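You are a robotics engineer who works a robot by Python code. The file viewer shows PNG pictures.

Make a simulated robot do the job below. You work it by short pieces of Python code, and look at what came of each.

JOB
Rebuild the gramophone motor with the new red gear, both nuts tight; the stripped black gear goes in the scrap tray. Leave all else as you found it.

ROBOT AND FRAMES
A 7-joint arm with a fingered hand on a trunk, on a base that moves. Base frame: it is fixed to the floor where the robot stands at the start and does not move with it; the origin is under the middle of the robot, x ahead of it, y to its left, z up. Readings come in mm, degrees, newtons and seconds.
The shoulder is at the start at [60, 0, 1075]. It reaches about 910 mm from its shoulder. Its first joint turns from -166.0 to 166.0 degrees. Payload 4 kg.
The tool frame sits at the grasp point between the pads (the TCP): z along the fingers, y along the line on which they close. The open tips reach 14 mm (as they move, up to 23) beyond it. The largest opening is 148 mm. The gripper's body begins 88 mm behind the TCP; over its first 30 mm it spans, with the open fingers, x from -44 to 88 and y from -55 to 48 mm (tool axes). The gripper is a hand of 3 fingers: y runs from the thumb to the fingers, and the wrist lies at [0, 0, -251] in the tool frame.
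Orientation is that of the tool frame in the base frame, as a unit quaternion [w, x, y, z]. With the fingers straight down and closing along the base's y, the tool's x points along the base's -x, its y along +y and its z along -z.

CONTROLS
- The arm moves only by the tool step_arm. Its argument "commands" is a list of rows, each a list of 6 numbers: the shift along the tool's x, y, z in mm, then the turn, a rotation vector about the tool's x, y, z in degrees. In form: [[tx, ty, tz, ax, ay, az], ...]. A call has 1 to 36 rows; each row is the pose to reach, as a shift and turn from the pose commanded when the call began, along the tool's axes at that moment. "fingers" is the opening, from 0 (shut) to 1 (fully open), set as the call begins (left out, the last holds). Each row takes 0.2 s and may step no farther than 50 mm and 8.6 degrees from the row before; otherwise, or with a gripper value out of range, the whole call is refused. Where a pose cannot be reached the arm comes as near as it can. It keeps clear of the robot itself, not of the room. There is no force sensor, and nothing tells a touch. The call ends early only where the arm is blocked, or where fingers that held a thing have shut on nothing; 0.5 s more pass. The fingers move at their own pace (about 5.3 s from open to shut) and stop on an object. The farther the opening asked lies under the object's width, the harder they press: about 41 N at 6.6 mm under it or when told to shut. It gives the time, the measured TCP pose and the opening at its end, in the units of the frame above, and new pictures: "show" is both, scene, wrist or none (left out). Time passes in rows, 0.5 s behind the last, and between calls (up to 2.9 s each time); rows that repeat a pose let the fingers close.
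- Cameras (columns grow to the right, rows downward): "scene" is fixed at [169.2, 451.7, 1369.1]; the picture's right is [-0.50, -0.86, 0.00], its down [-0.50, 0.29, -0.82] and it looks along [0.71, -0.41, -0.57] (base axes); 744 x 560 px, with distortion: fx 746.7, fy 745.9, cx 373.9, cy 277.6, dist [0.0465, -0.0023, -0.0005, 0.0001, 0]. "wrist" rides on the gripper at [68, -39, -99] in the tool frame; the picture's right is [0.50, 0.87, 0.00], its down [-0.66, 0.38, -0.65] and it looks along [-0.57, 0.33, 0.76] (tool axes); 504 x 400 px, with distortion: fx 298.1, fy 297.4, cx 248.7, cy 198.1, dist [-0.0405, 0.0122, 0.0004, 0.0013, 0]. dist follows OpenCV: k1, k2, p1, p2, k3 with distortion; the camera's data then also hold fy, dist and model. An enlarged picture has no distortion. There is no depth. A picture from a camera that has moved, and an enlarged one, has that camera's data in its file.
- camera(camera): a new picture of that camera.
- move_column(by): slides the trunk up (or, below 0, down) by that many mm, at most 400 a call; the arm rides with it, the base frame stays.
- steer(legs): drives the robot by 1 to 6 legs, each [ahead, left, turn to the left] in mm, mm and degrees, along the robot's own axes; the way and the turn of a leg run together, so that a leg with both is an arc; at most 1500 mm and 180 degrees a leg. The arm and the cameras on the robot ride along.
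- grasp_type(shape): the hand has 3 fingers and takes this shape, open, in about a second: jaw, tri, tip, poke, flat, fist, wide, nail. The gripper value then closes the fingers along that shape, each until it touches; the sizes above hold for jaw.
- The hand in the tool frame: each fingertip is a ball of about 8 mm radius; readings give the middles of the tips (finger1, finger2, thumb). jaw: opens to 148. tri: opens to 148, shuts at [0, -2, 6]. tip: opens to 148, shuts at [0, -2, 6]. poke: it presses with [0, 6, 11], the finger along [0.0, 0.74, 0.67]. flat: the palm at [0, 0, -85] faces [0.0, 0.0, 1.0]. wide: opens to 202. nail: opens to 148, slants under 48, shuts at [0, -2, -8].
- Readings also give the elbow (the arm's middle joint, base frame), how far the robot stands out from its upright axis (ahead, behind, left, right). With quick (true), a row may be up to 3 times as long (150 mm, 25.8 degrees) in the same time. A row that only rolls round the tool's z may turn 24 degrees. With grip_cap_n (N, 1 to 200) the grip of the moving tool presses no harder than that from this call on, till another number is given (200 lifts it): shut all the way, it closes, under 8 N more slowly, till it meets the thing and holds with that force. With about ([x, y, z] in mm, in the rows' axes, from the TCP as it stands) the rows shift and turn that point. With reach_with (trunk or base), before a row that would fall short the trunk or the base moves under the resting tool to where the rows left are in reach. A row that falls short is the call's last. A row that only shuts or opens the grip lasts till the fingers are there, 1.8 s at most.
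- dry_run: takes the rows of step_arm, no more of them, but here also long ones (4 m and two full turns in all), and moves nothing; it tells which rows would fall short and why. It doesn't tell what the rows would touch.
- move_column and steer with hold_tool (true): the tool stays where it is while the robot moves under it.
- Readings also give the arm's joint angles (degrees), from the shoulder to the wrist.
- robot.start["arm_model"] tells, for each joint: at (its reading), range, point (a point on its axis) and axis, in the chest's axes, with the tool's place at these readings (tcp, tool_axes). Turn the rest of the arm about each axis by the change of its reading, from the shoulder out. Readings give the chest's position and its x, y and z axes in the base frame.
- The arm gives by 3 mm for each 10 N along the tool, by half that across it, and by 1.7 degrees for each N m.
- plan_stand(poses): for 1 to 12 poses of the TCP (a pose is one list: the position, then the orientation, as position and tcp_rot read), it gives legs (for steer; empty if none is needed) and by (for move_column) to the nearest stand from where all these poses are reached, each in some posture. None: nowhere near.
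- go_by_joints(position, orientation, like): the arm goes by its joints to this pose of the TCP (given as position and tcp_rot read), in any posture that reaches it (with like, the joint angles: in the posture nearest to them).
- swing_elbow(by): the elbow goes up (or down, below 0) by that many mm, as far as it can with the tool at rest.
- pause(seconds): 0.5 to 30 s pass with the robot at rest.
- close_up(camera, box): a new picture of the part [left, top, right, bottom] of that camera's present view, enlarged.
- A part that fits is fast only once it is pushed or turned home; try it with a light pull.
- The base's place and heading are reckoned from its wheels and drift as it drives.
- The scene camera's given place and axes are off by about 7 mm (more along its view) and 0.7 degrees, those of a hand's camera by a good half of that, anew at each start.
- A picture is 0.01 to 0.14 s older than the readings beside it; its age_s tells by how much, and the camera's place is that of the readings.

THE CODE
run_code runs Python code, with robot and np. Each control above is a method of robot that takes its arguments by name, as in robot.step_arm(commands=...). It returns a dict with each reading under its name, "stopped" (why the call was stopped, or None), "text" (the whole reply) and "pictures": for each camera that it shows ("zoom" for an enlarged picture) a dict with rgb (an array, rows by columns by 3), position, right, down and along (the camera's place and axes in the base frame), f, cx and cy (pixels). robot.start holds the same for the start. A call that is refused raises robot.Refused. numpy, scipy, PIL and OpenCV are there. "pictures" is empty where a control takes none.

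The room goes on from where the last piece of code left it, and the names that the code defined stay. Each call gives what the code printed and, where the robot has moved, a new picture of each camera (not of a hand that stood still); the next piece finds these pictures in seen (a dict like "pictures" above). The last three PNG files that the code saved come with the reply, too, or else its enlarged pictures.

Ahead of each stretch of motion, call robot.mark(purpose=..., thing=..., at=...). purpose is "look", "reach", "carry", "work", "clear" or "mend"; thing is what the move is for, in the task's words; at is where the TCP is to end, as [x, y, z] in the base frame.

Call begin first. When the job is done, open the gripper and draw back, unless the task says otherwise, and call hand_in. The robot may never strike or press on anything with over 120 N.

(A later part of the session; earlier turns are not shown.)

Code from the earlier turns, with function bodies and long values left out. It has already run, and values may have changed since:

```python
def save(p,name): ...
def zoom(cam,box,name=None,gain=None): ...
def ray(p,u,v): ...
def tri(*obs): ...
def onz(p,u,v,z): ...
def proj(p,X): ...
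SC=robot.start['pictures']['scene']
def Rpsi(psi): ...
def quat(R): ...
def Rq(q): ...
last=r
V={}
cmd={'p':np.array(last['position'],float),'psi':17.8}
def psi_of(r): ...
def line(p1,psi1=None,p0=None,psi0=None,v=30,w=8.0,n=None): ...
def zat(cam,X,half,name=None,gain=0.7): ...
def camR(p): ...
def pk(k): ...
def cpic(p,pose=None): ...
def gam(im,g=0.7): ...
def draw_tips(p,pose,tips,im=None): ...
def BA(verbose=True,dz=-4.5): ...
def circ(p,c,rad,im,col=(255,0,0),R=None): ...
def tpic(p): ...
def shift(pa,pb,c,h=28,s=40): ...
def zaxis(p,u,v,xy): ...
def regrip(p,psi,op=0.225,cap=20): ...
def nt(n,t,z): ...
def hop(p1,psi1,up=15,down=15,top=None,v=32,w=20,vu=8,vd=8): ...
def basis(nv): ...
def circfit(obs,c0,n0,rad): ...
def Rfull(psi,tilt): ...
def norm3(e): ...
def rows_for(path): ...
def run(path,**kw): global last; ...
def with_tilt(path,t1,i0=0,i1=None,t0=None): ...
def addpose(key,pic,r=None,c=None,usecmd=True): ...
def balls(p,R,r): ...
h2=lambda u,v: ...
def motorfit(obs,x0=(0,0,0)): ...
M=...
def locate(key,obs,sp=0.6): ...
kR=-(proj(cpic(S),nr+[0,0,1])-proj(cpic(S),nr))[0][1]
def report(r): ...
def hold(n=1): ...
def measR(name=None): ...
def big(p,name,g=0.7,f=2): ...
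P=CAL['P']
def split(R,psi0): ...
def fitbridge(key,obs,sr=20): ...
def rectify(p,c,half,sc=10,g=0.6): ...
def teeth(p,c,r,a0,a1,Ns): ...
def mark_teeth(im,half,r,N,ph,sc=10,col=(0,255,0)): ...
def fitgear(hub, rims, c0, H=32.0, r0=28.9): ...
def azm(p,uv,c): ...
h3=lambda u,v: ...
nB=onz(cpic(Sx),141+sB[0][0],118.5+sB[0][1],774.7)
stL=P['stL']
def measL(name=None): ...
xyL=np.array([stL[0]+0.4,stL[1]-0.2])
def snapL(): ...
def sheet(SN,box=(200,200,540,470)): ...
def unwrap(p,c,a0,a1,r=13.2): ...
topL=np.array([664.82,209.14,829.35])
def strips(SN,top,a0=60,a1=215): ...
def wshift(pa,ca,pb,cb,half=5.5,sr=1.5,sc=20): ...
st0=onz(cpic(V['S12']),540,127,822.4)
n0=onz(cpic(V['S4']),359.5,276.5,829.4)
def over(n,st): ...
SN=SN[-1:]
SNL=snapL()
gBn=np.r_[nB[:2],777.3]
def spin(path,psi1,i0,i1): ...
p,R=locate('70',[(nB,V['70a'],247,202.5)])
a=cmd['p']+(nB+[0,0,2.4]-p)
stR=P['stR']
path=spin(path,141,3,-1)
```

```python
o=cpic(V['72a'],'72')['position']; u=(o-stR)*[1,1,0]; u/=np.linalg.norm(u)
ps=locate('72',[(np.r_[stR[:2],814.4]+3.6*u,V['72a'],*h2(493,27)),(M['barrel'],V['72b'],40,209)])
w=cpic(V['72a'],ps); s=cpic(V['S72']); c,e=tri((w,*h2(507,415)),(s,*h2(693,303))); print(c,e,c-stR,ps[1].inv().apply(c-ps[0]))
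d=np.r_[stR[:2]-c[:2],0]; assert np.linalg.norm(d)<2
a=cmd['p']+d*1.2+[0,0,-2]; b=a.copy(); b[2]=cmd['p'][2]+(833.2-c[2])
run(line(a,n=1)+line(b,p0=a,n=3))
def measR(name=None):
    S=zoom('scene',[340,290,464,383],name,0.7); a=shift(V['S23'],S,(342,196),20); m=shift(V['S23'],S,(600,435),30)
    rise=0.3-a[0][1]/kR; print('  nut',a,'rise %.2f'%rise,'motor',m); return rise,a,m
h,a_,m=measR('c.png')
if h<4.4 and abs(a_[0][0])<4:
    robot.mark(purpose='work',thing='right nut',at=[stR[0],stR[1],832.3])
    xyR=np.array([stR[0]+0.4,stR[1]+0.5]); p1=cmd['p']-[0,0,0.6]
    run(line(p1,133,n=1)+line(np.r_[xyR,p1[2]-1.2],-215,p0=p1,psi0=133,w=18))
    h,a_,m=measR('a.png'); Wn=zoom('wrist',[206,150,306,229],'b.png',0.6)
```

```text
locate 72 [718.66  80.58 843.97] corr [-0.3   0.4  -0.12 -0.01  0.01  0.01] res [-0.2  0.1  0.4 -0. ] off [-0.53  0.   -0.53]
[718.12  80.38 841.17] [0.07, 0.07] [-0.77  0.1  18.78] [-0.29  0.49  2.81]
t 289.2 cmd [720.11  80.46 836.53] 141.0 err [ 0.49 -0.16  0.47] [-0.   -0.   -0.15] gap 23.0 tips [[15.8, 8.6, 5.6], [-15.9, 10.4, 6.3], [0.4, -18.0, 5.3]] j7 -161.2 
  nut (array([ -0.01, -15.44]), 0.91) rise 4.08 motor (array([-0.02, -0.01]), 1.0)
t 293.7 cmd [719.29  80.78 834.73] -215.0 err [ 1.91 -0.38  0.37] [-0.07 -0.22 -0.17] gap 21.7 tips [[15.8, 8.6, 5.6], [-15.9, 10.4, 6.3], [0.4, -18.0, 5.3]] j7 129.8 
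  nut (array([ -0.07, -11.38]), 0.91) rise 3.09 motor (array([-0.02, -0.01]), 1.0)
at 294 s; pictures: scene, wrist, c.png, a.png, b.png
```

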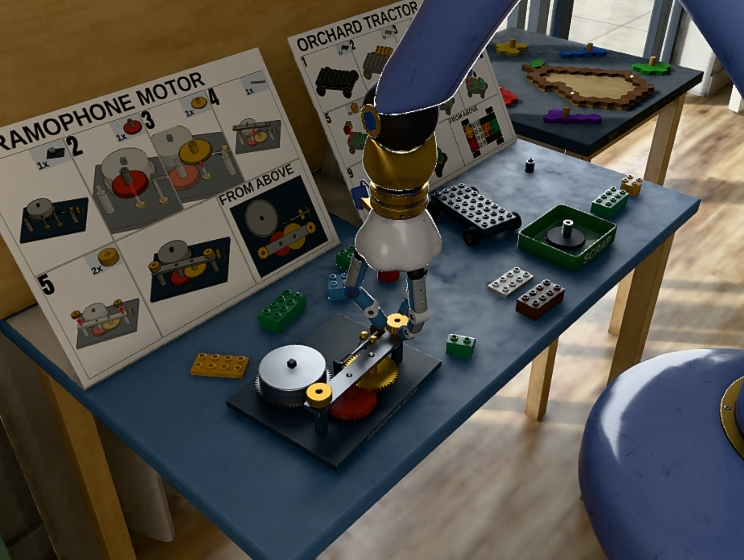

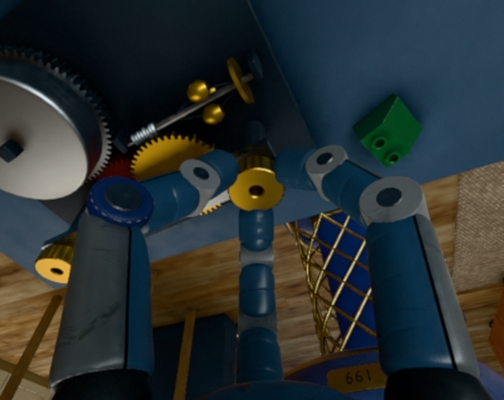

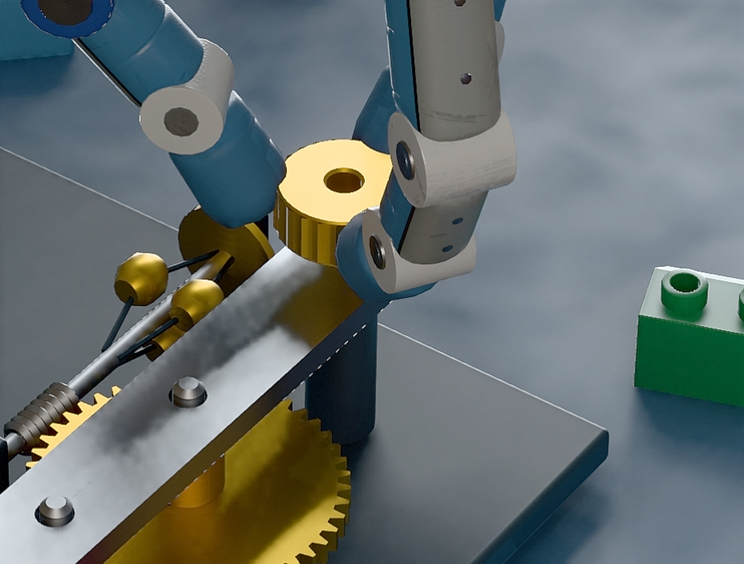

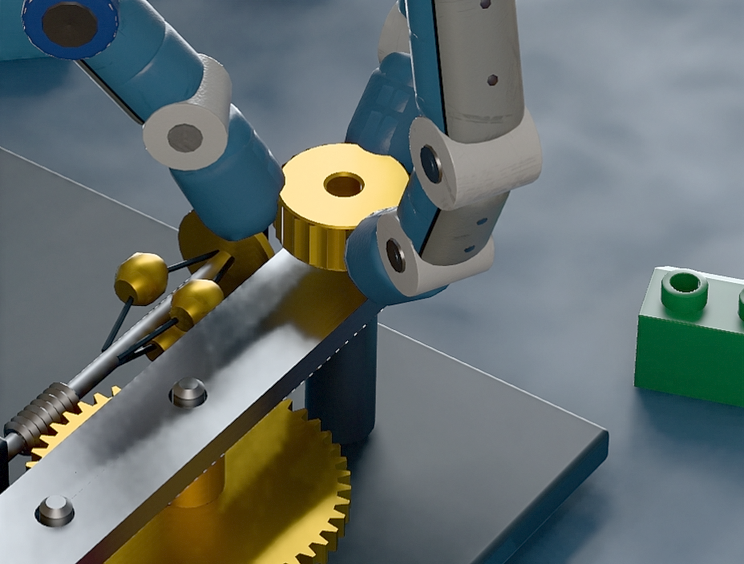

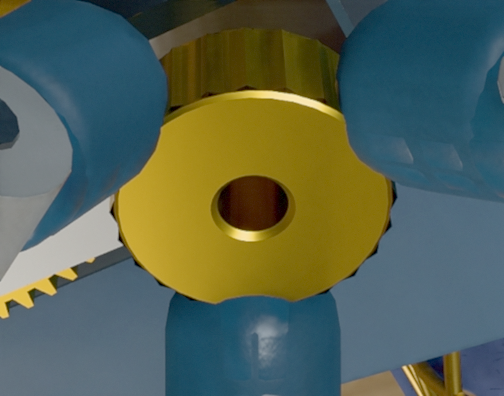

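```python
xyR=np.array([stR[0]-0.2,stR[1]+0.5]); hR=3.09
for end in (-239,-239,-218):
    z=829.4+hR+2.9
    regrip(np.r_[xyR,z],141,op=0.22,cap=8 if end<-230 else 12)
    h,a,m=measR()
    if abs(h-hR)>0.2 or np.abs(m[0]).max()>2: print('mismatch'); break
    run(line(np.r_[xyR,z-0.9],end+36,w=20)+line(np.r_[xyR,z-1.0],end,p0=np.r_[xyR,z-0.9],psi0=end+36,w=18 if end<-230 else 9)); hR-=(141-end)/360
print(hR); measR('a.png'); Wn=zoom('wrist',[206,150,306,229],'b.png',0.6)
```

```text
t 294.8 cmd [719.29  80.78 834.73] -215.0 err [0.81 1.82 0.17] [-0.18 -0.18  0.34] gap 31.8 tips [[21.3, 12.2, 6.2], [-19.9, 12.0, 6.2], [0.0, -23.9, 6.5]] j7 129.6 
t 298.5 cmd [718.69  80.78 835.39] 141.0 err [ 1.41 -0.08  0.61] [-0.15 -0.07 -0.01] gap 32.1 tips [[21.3, 12.2, 6.2], [-19.9, 12.0, 6.2], [0.0, -23.9, 6.5]] j7 -160.8 
t 299.5 cmd [718.69  80.78 835.39] 141.0 err [ 2.01 -0.08 -0.39] [-0.   -0.   -0.15] gap 20.9 tips [[15.9, 8.4, 6.0], [-16.0, 8.5, 5.8], [-0.6, -18.5, 6.3]] j7 -160.6 
  nut (array([ -0.09, -11.46]), 0.91) rise 3.11 motor (array([-0.03, -0.01]), 1.0)
t 304.0 cmd [718.69  80.78 834.39] -239.0 err [ 0.41  0.12 -0.89] [ 0.04 -0.16 -0.49] gap 20.5 tips [[15.9, 8.4, 6.0], [-16.0, 8.5, 5.8], [-0.6, -18.5, 6.3]] j7 148.7 
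t 305.3 cmd [718.69  80.78 834.39] -239.0 err [-1.59  1.32  0.11] [-0.16 -0.04 -0.08] gap 32.5 tips [[21.8, 11.9, 5.6], [-21.4, 11.9, 6.0], [-0.5, -23.9, 5.5]] j7 148.5 
t 309.2 cmd [718.69  80.78 834.33] 141.0 err [1.01 0.62 0.77] [-0.04 -0.11  0.21] gap 32.1 tips [[21.4, 11.6, 5.3], [-21.4, 11.9, 6.0], [-0.5, -23.9, 5.5]] j7 -160.7 
t 310.3 cmd [718.69  80.78 834.33] 141.0 err [0.41 0.42 0.67] [-0.04 -0.11  0.1 ] gap 22.7 tips [[16.7, 9.0, 4.5], [-17.2, 8.9, 5.3], [0.4, -18.5, 5.1]] j7 -160.7 
  nut (array([-0.05, -7.15]), 0.92) rise 2.05 motor (array([-0.03, -0.  ]), 1.0)
t 314.8 cmd [718.69  80.78 833.33] -239.0 err [0.21 1.52 1.27] [ 0.09 -0.31 -0.33] gap 22.0 tips [[16.9, 8.5, 5.9], [-16.1, 9.9, 4.8], [-0.8, -17.8, 6.1]] j7 149.0 
t 316.0 cmd [718.69  80.78 833.33] -239.0 err [1.11 1.92 0.87] [ 0.14 -0.21 -0.08] gap 31.7 tips [[20.3, 12.1, 6.5], [-19.8, 12.0, 6.3], [-0.4, -23.9, 6.2]] j7 148.9 
t 319.9 cmd [718.69  80.78 833.28] 141.0 err [-0.29  0.22  0.82] [ 0.14 -0.29  0.36] gap 32.1 tips [[20.3, 12.1, 6.5], [-19.8, 12.0, 6.3], [-0.4, -23.9, 6.2]] j7 -160.2 
t 321.1 cmd [718.69  80.78 833.28] 141.0 err [-0.49 -0.08 -0.18] [ 0.1 -0.4  0.1] gap 21.5 tips [[15.5, 9.6, 6.5], [-16.1, 9.0, 6.1], [0.0, -17.3, 5.8]] j7 -159.9 
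  nut (array([-0.1 , -2.89]), 0.92) rise 1.01 motor (array([-0.04,  0.01]), 1.0)
t 325.7 cmd [718.69  80.78 832.28] -218.0 err [-0.39  0.22  0.32] [ 0.11 -0.04  0.08] gap 21.4 tips [[15.5, 9.6, 6.5], [-14.9, 10.2, 4.3], [0.0, -17.3, 5.8]] j7 131.6 
-0.018333333333333313
  nut (array([-0.18,  1.13]), 0.92) rise 0.02 motor (array([-0.03,  0.01]), 1.0)
at 326 s; pictures: scene, wrist, a.png, b.png
```

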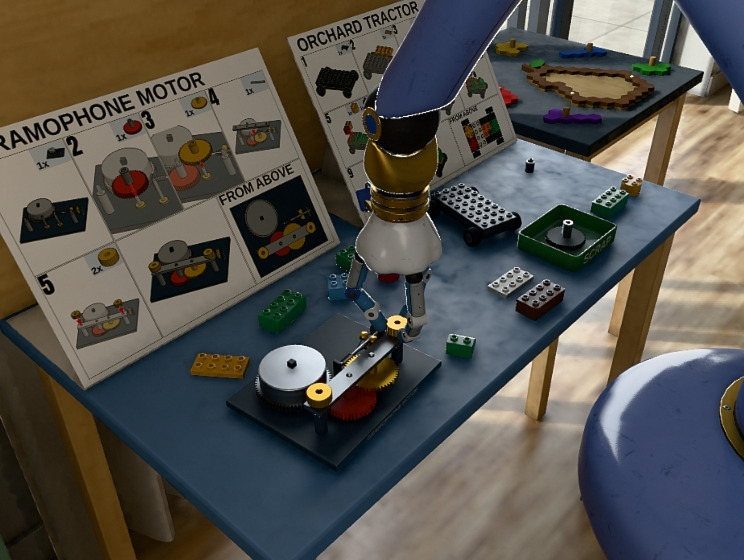

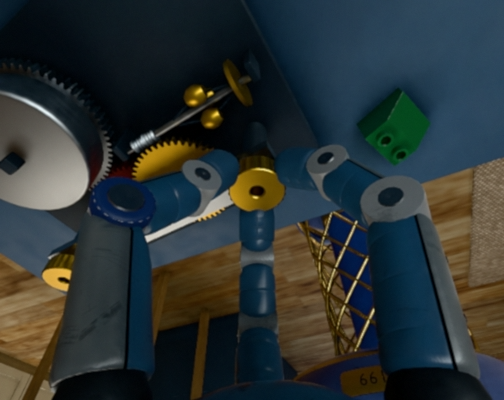

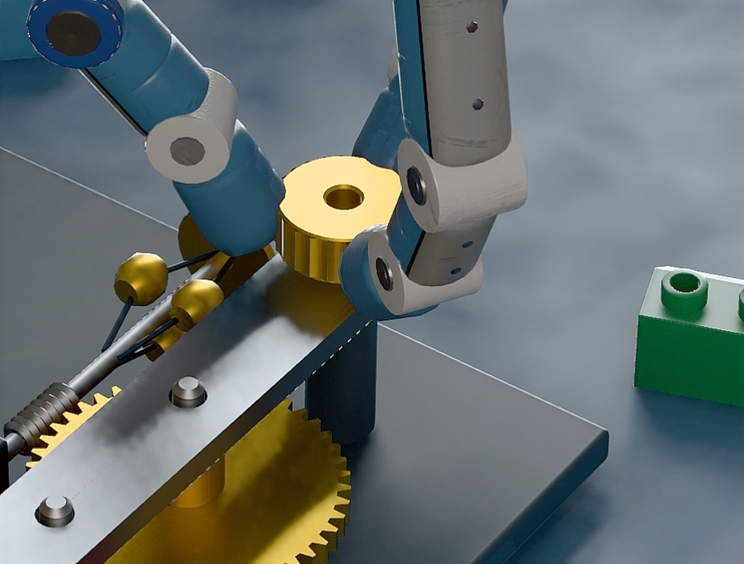

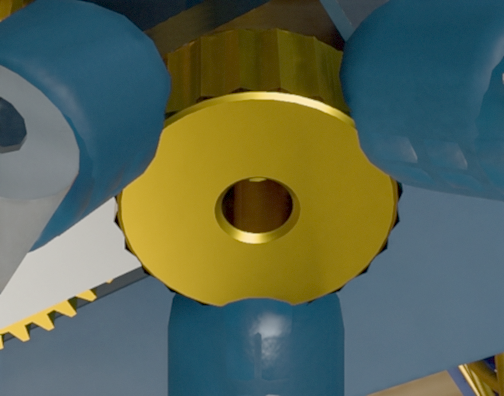

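```python
def snapR():
    S=zoom('scene',[340,290,464,383]); W=zoom('wrist',[186,135,326,246]); return S,W
SN=[snapR()]; topR=zaxis(cpic(SN[0][0]),343.3,196.8,stR); print(topR)
regrip(np.r_[xyR,832.5],-130,op=0.22,cap=18)
for ps_ in (-165,-180,-192):
    run(line(cmd['p'],ps_,w=7)); SN.append(snapR()); h,a,m=measR()
    T=np.array(last['fingertips'])
    if np.abs(m[0]).max()>3 or np.linalg.norm(T[:,:2],axis=1).min()<14: break
sheet(SN[1:],(180,80,520,350)); strips(SN,topR)
```

```text
[718.91  80.32 829.55]
t 327.0 cmd [718.69  80.78 832.28] -218.0 err [-0.29  0.22  1.12] [ 0.18 -0.18  0.19] gap 31.8 tips [[21.1, 11.9, 5.7], [-20.3, 12.5, 6.2], [0.0, -23.6, 6.4]] j7 131.6 
t 328.2 cmd [718.69  80.78 832.5 ] -130.0 err [-0.39  1.12  0.5 ] [-0.11 -0.3   0.31] gap 32.7 tips [[21.1, 11.9, 5.7], [-20.3, 12.5, 6.2], [0.0, -23.6, 6.4]] j7 61.9 
t 329.3 cmd [718.69  80.78 832.5 ] -130.0 err [ 0.31  0.52 -1.3 ] [-0.01 -0.26 -0.2 ] gap 22.4 tips [[15.1, 8.9, 5.0], [-15.9, 10.7, 4.9], [-0.7, -17.4, 4.4]] j7 62.1 
t 330.7 cmd [718.69  80.78 832.5 ] -165.0 err [ 0.01  0.42 -1.  ] [ 0.24 -0.08 -0.07] gap 20.9 tips [[16.4, 8.3, 4.4], [-14.9, 10.7, 5.3], [0.0, -18.1, 5.2]] j7 90.0 
  nut (array([-0.18,  1.43]), 0.91) rise -0.05 motor (array([-0.04,  0.01]), 1.0)
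t 331.7 cmd [718.69  80.78 832.5 ] -180.0 err [ 0.71  0.62 -1.1 ] [ 0.11 -0.11  0.11] gap 20.9 tips [[16.4, 6.9, 4.9], [-15.1, 12.0, 5.9], [0.0, -18.1, 5.2]] j7 101.5 
  nut (array([-0.14,  1.66]), 0.68) rise -0.11 motor (array([-0.04,  0.01]), 1.0)
t 332.6 cmd [718.69  80.78 832.5 ] -192.0 err [ 1.81 -0.28  0.7 ] [0.   0.   0.29] gap 20.9 tips [[16.2, 5.3, 5.1], [-15.8, 11.6, 6.5], [0.0, -18.1, 5.2]] j7 110.8 
  nut (array([-0.13,  1.66]), 0.98) rise -0.11 motor (array([-0.04,  0.02]), 1.0)
at 333 s; pictures: scene, wrist, a.png, b.png, c.png
```

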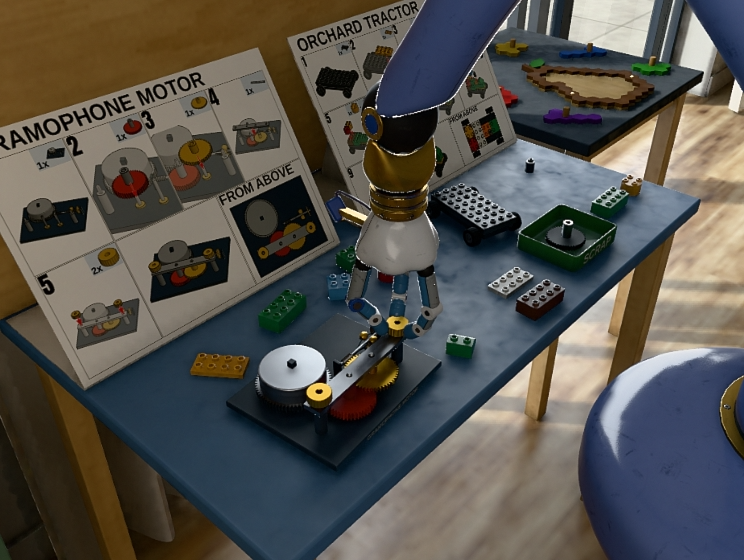

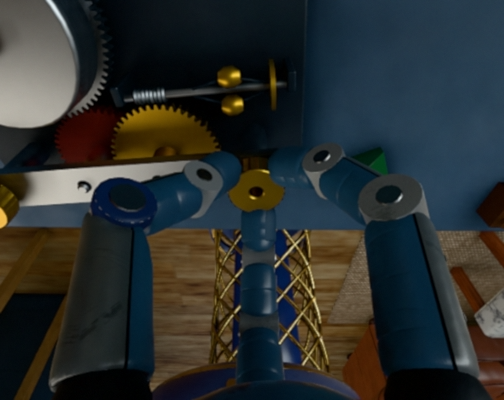

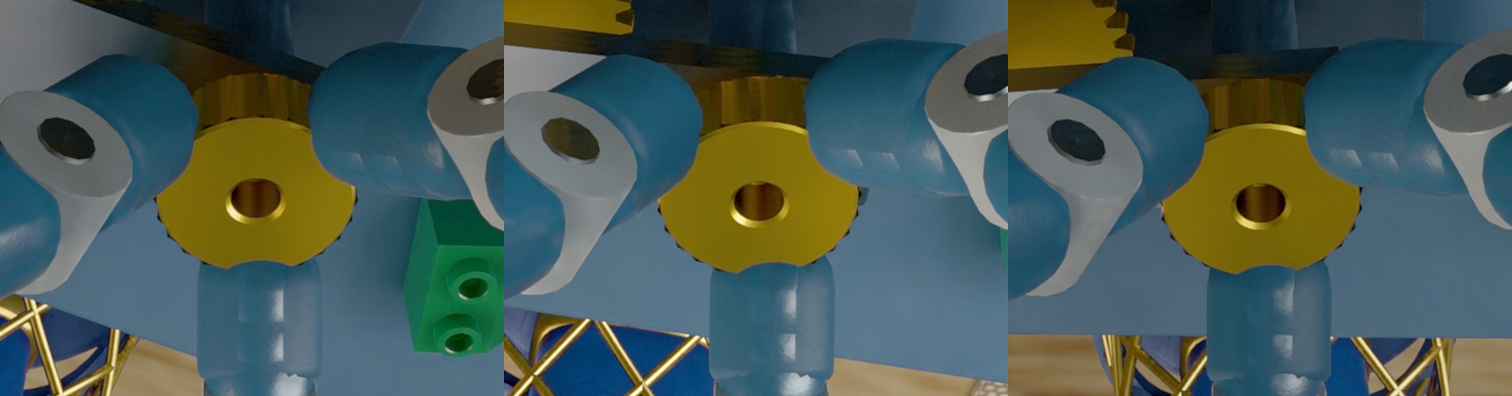

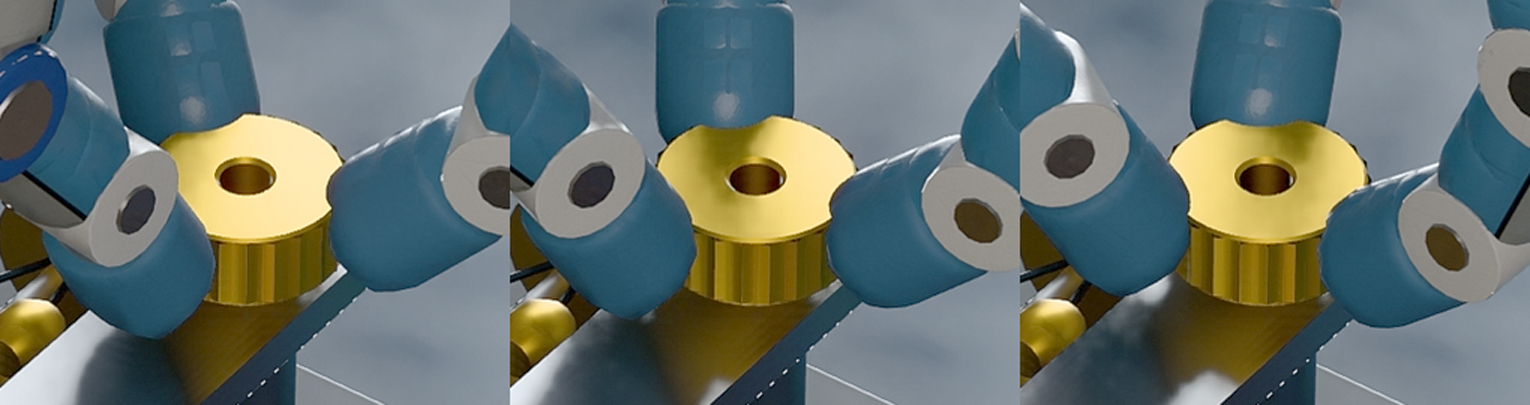

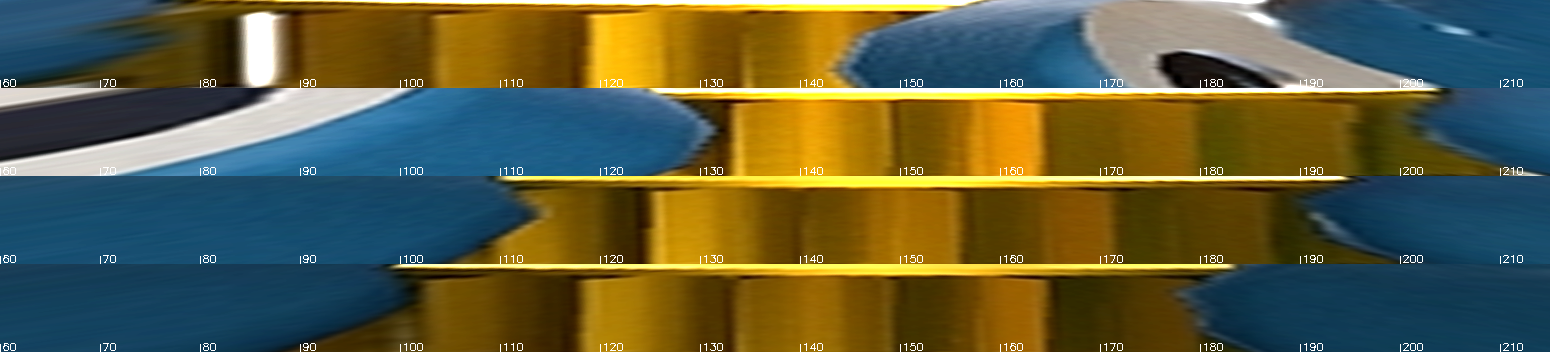

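```python
SN=SN[-1:]
for ps_ in (-203,-214):
    run(line(cmd['p'],ps_,w=6)); SN.append(snapR()); h,a,m=measR()
    T=np.array(last['fingertips'])
    if np.abs(m[0]).max()>3 or np.linalg.norm(T[:,:2],axis=1).min()<14: break
sheet(SN,(180,80,520,350)); strips(SN,topR)
```

```text
t 333.4 cmd [718.69  80.78 832.5 ] -203.0 err [1.41 1.92 1.5 ] [ 0.2  -0.16  0.51] gap 20.7 tips [[17.5, 6.6, 4.7], [-17.1, 6.6, 5.7], [0.1, -15.6, 5.1]] j7 119.1 
  nut (array([-0.13,  1.7 ]), 0.94) rise -0.12 motor (array([-0.05,  0.02]), 1.0)
t 334.3 cmd [718.69  80.78 832.5 ] -214.0 err [1.01 1.52 2.  ] [-0.03 -0.11  0.28] gap 20.6 tips [[15.3, 10.9, 5.2], [-17.2, 7.8, 6.5], [0.1, -15.6, 5.1]] j7 128.2 
  nut (array([-0.19,  1.65]), 0.91) rise -0.10 motor (array([-0.04,  0.03]), 1.0)
at 334 s; pictures: scene, wrist, a.png, b.png, c.png
```

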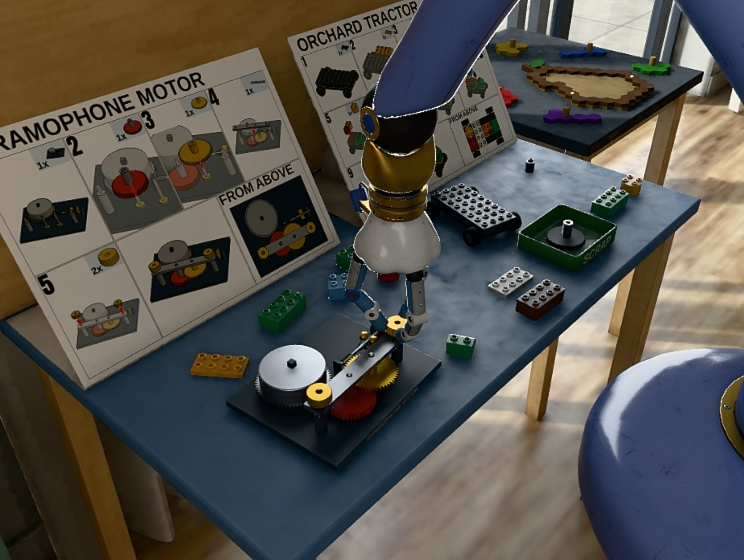

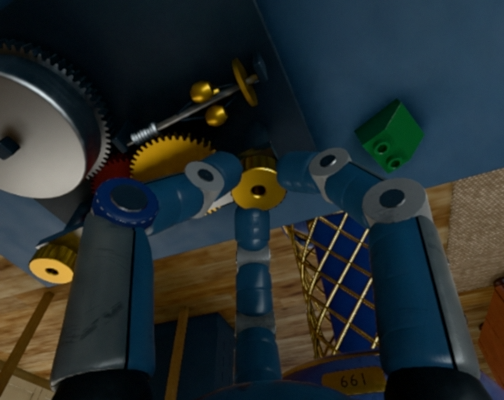

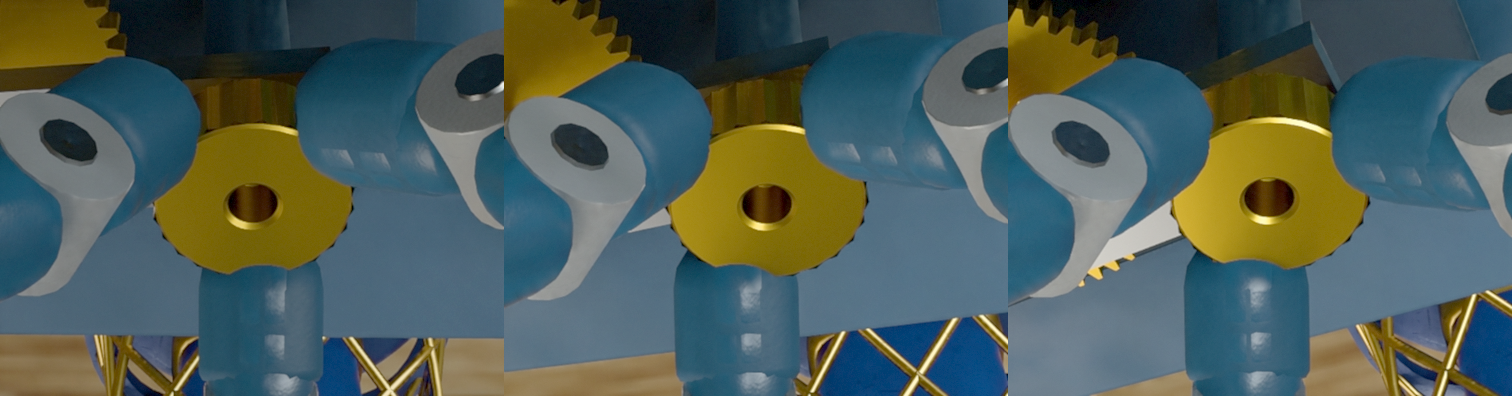

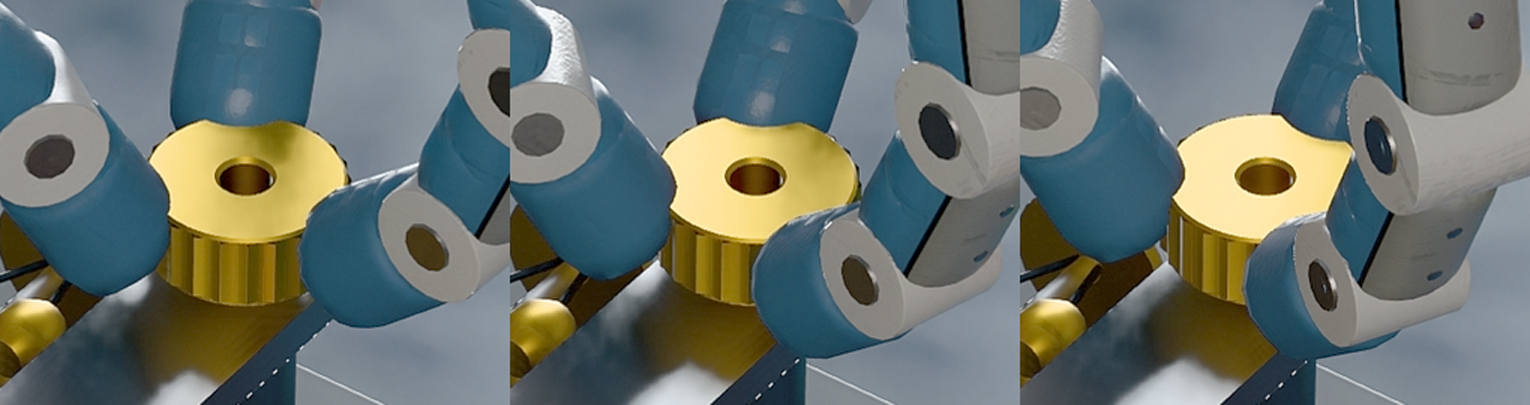

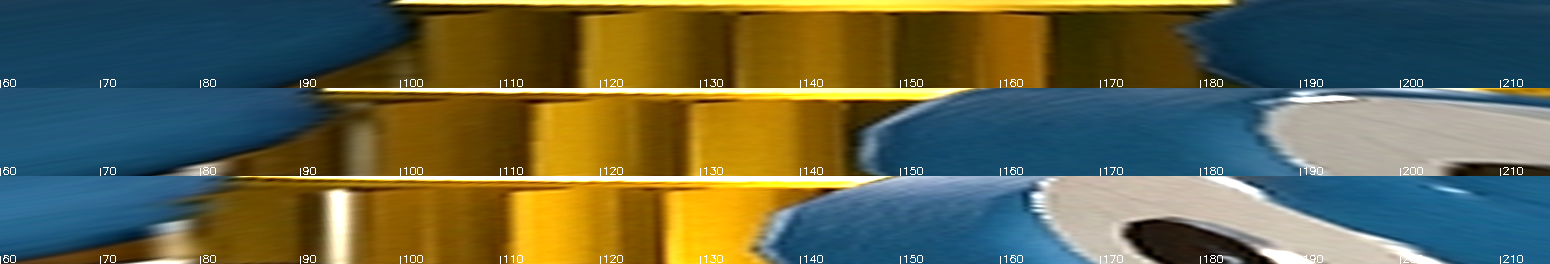

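```python
end=np.array([660,30,960])
robot.mark(purpose='clear',thing='right nut',at=list(map(float,end)))
run(hold(1),fingers=0.27)
run(hop(end,cmd['psi']+30,up=30,down=0,top=930,vu=15,v=35,w=7),fingers=0.5)
Fin=zoom('scene',[215,290,465,480]); big(Fin,'a.png',0.6)
zoom('scene',[400,150,660,350],'b.png',0.7)
now=robot.camera(camera='scene')['pictures']['scene']
save(np.hstack([gam(SC['rgb']),gam(now['rgb'])]),'c.png')
measL(); measR()
for n,c in dict(yellow=(220,365),green=(283,311),blue=(340,287),dgreen=(351,259),red=(388,270),orange=(379,240),slope=(460,346),white=(511,281),brown=(538,298),cart=(470,212),tray=(535,252)).items(): print(n,shift(SC,now,c,12,10))
```

```text
t 335.4 cmd [718.69  80.78 832.5 ] -214.0 err [ 0.71  0.82 -0.1 ] [-0.14 -0.08  0.03] gap 39.3 tips [[22.8, 14.2, 6.2], [-23.5, 12.7, 6.1], [0.0, -27.5, 6.4]] j7 128.5 
t 337.3 cmd [660.  30. 960.] -184.0 err [ 2.   0.3 -1. ] [-0.13 -0.34  0.22] gap 72.9 tips [[38.2, 22.0, 7.2], [-39.9, 21.9, 6.2], [0.1, -45.8, 5.7]] j7 108.8 
  nut (array([ 4.11, 49.03]), 0.99) top [664.83 209.16 829.31] above seat -0.14 motor (array([1.86, 0.9 ]), 0.92)
  nut (array([-0.14,  1.11]), 0.92) rise 0.03 motor (array([-0.04,  0.03]), 1.0)
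yellow (array([-0.02, -0.02]), 0.97)
green (array([0.03, 0.01]), 0.96)
blue (array([0.04, 0.01]), 0.99)
dgreen (array([-0.,  0.]), 0.98)
red (array([ 0.  , -0.01]), 0.99)
orange (array([-0.04,  0.01]), 0.97)
slope (array([-0.01,  0.03]), 1.0)
white (array([0.02, 0.01]), 0.99)
brown (array([0.02, 0.04]), 1.0)
cart (array([ 8.09, -2.94]), 0.69)
tray None
at 337 s; pictures: scene, wrist, a.png, b.png, c.png
```

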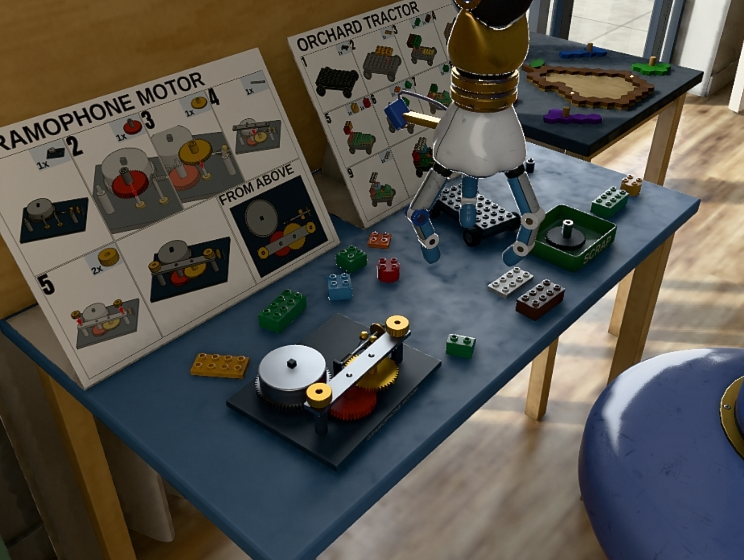

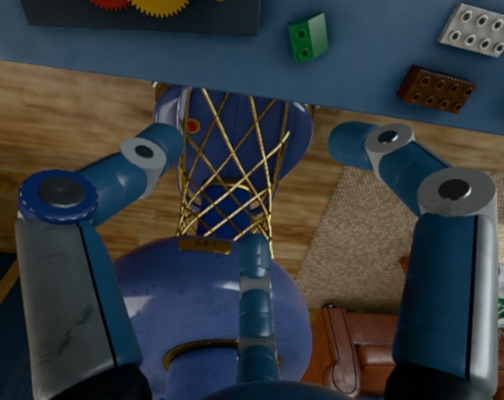

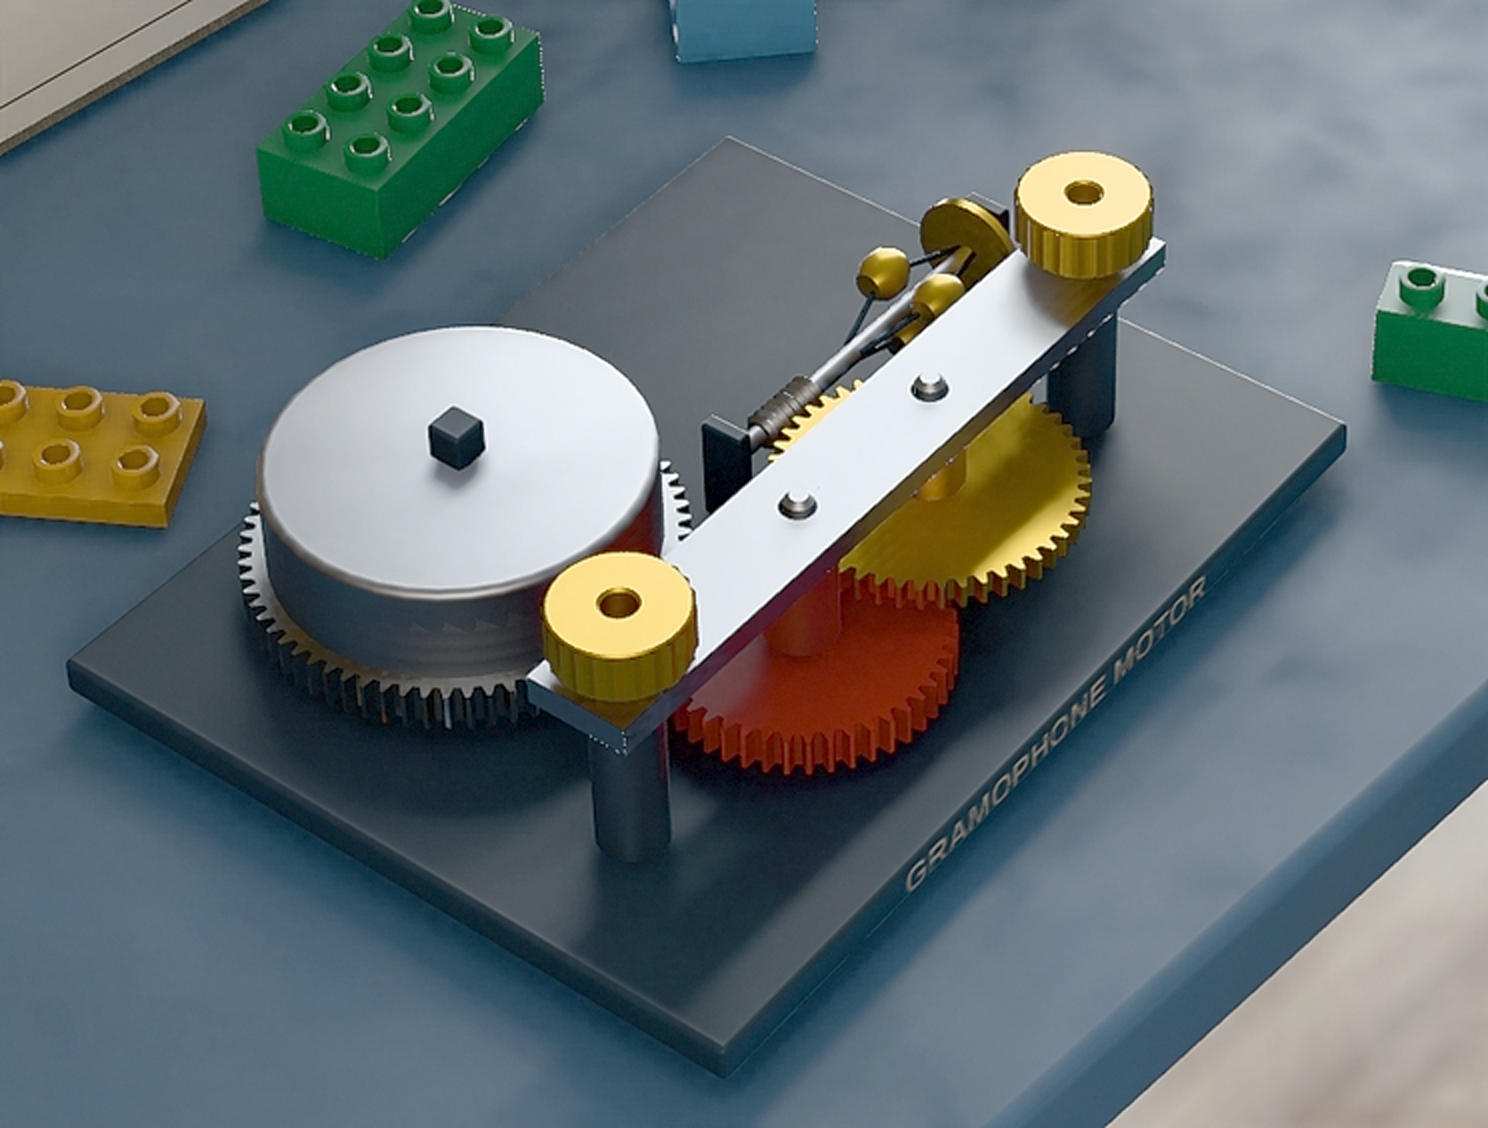

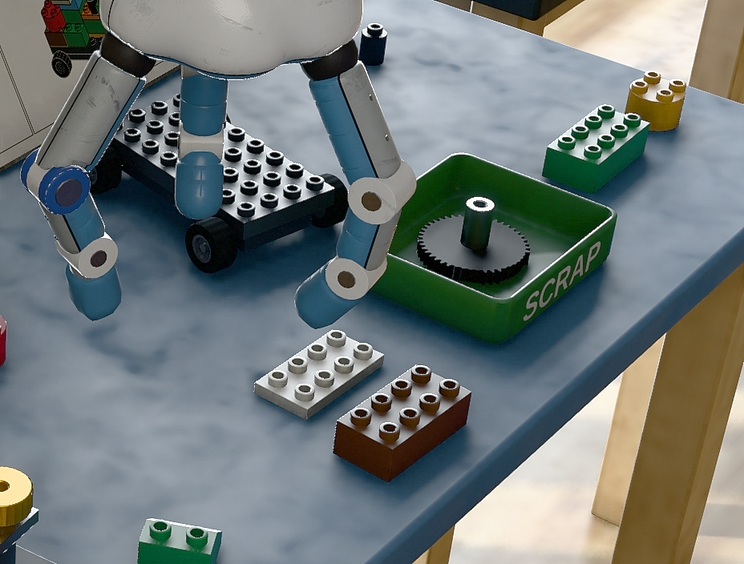

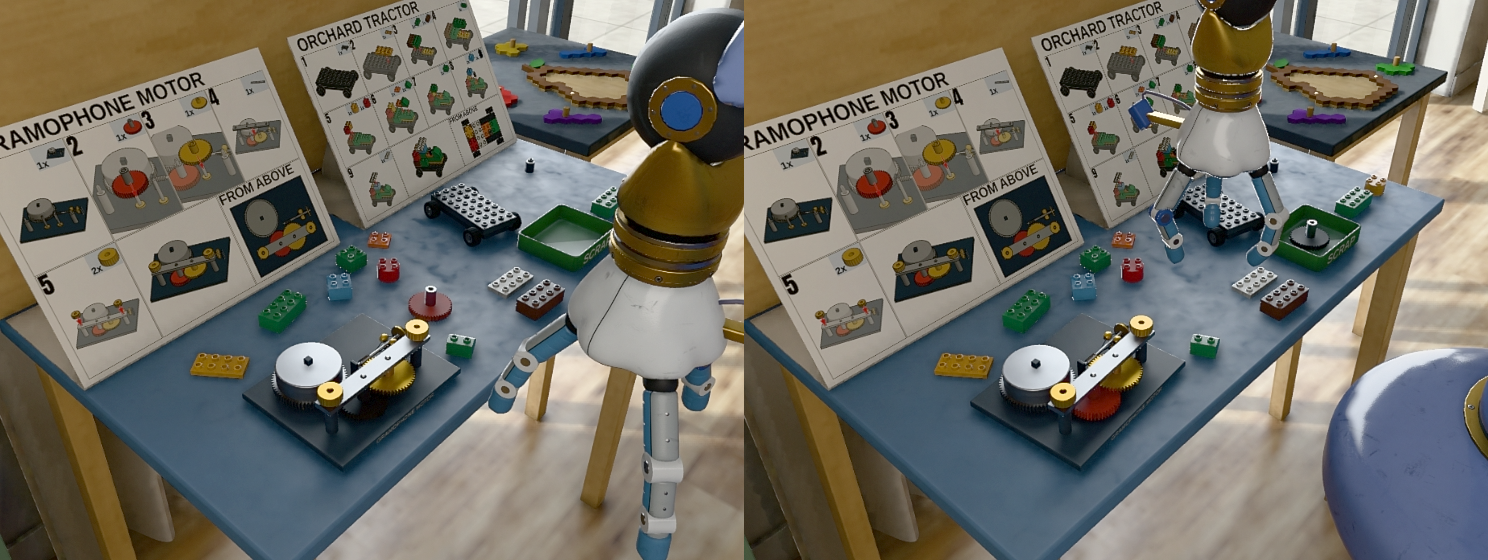

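```python
L1=snapL();R1=snapR()
robot.pause(seconds=4)
L2=snapL();R2=snapR(); measL(); measR()
A=np.vstack([unwrap(cpic(S),topL,60,215) for S,W in (SNL,L1,L2)]+[unwrap(cpic(S),topR,60,215) for S,W in (SN[-1],R1,R2)]); save(A,'a.png')
print('L',shift(V['S64'],SNL[0],(361,271),26,70))
st1,_=wshift(V['S13'],st0,V['S28'],np.r_[stL[:2],822.4],4)
for S in (SNL[0],L1[0],L2[0]):
    n1,q=wshift(V['S4'],n0,S,np.r_[stL[:2],829.4],sc=50); print(over(n1,st1),q,'orig',over(n0,st0))
save(np.hstack([gam(V['S4']['rgb'][180:460,230:490]),gam(L2[0]['rgb'][224:504,236:496])]).repeat(2,0).repeat(2,1),'b.png')
```

```text
nut (array([ 4.11, 49.03]), 0.99) top [664.83 209.16 829.31] above seat -0.14 motor (array([1.86, 0.9 ]), 0.92)
  nut (array([-0.14,  1.11]), 0.92) rise 0.03 motor (array([-0.04,  0.02]), 1.0)
L (array([ 4.29, 49.12]), 0.95)
6.943085081042113 0.93 orig 7.078723351459985
6.977904083457815 1.0 orig 7.078723351459985
6.977904083457815 1.0 orig 7.078723351459985
at 341 s; pictures: scene, wrist, a.png, b.png
```

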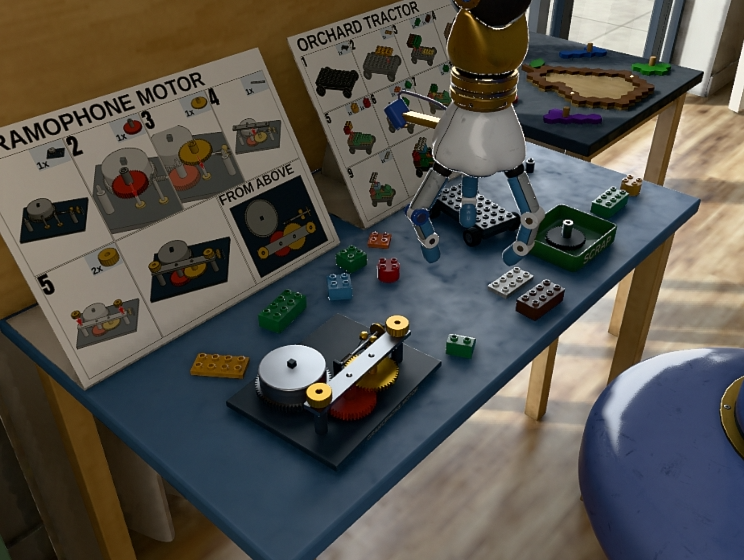

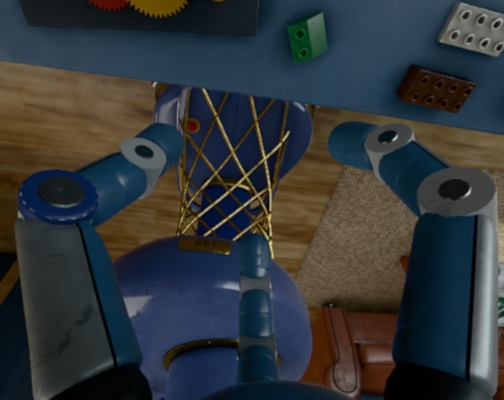

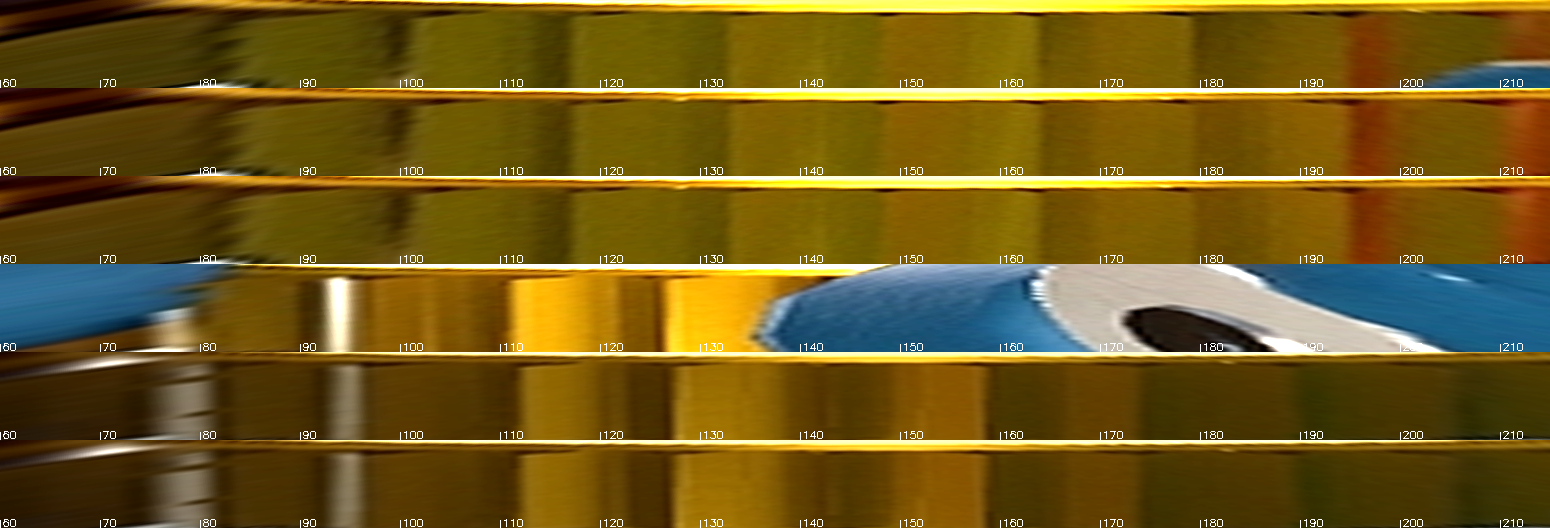

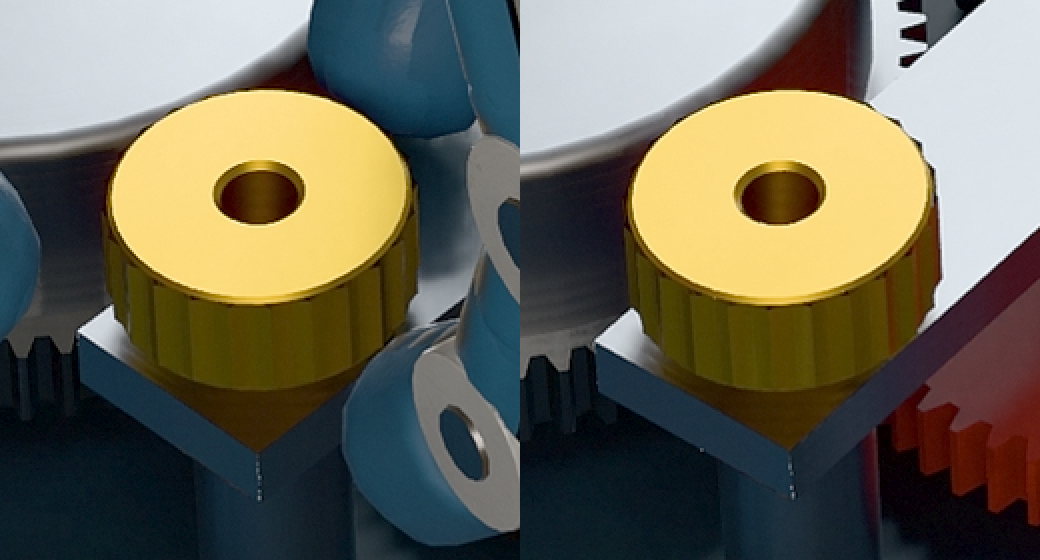

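Request:
hand_in()

```text
Handed in.
```

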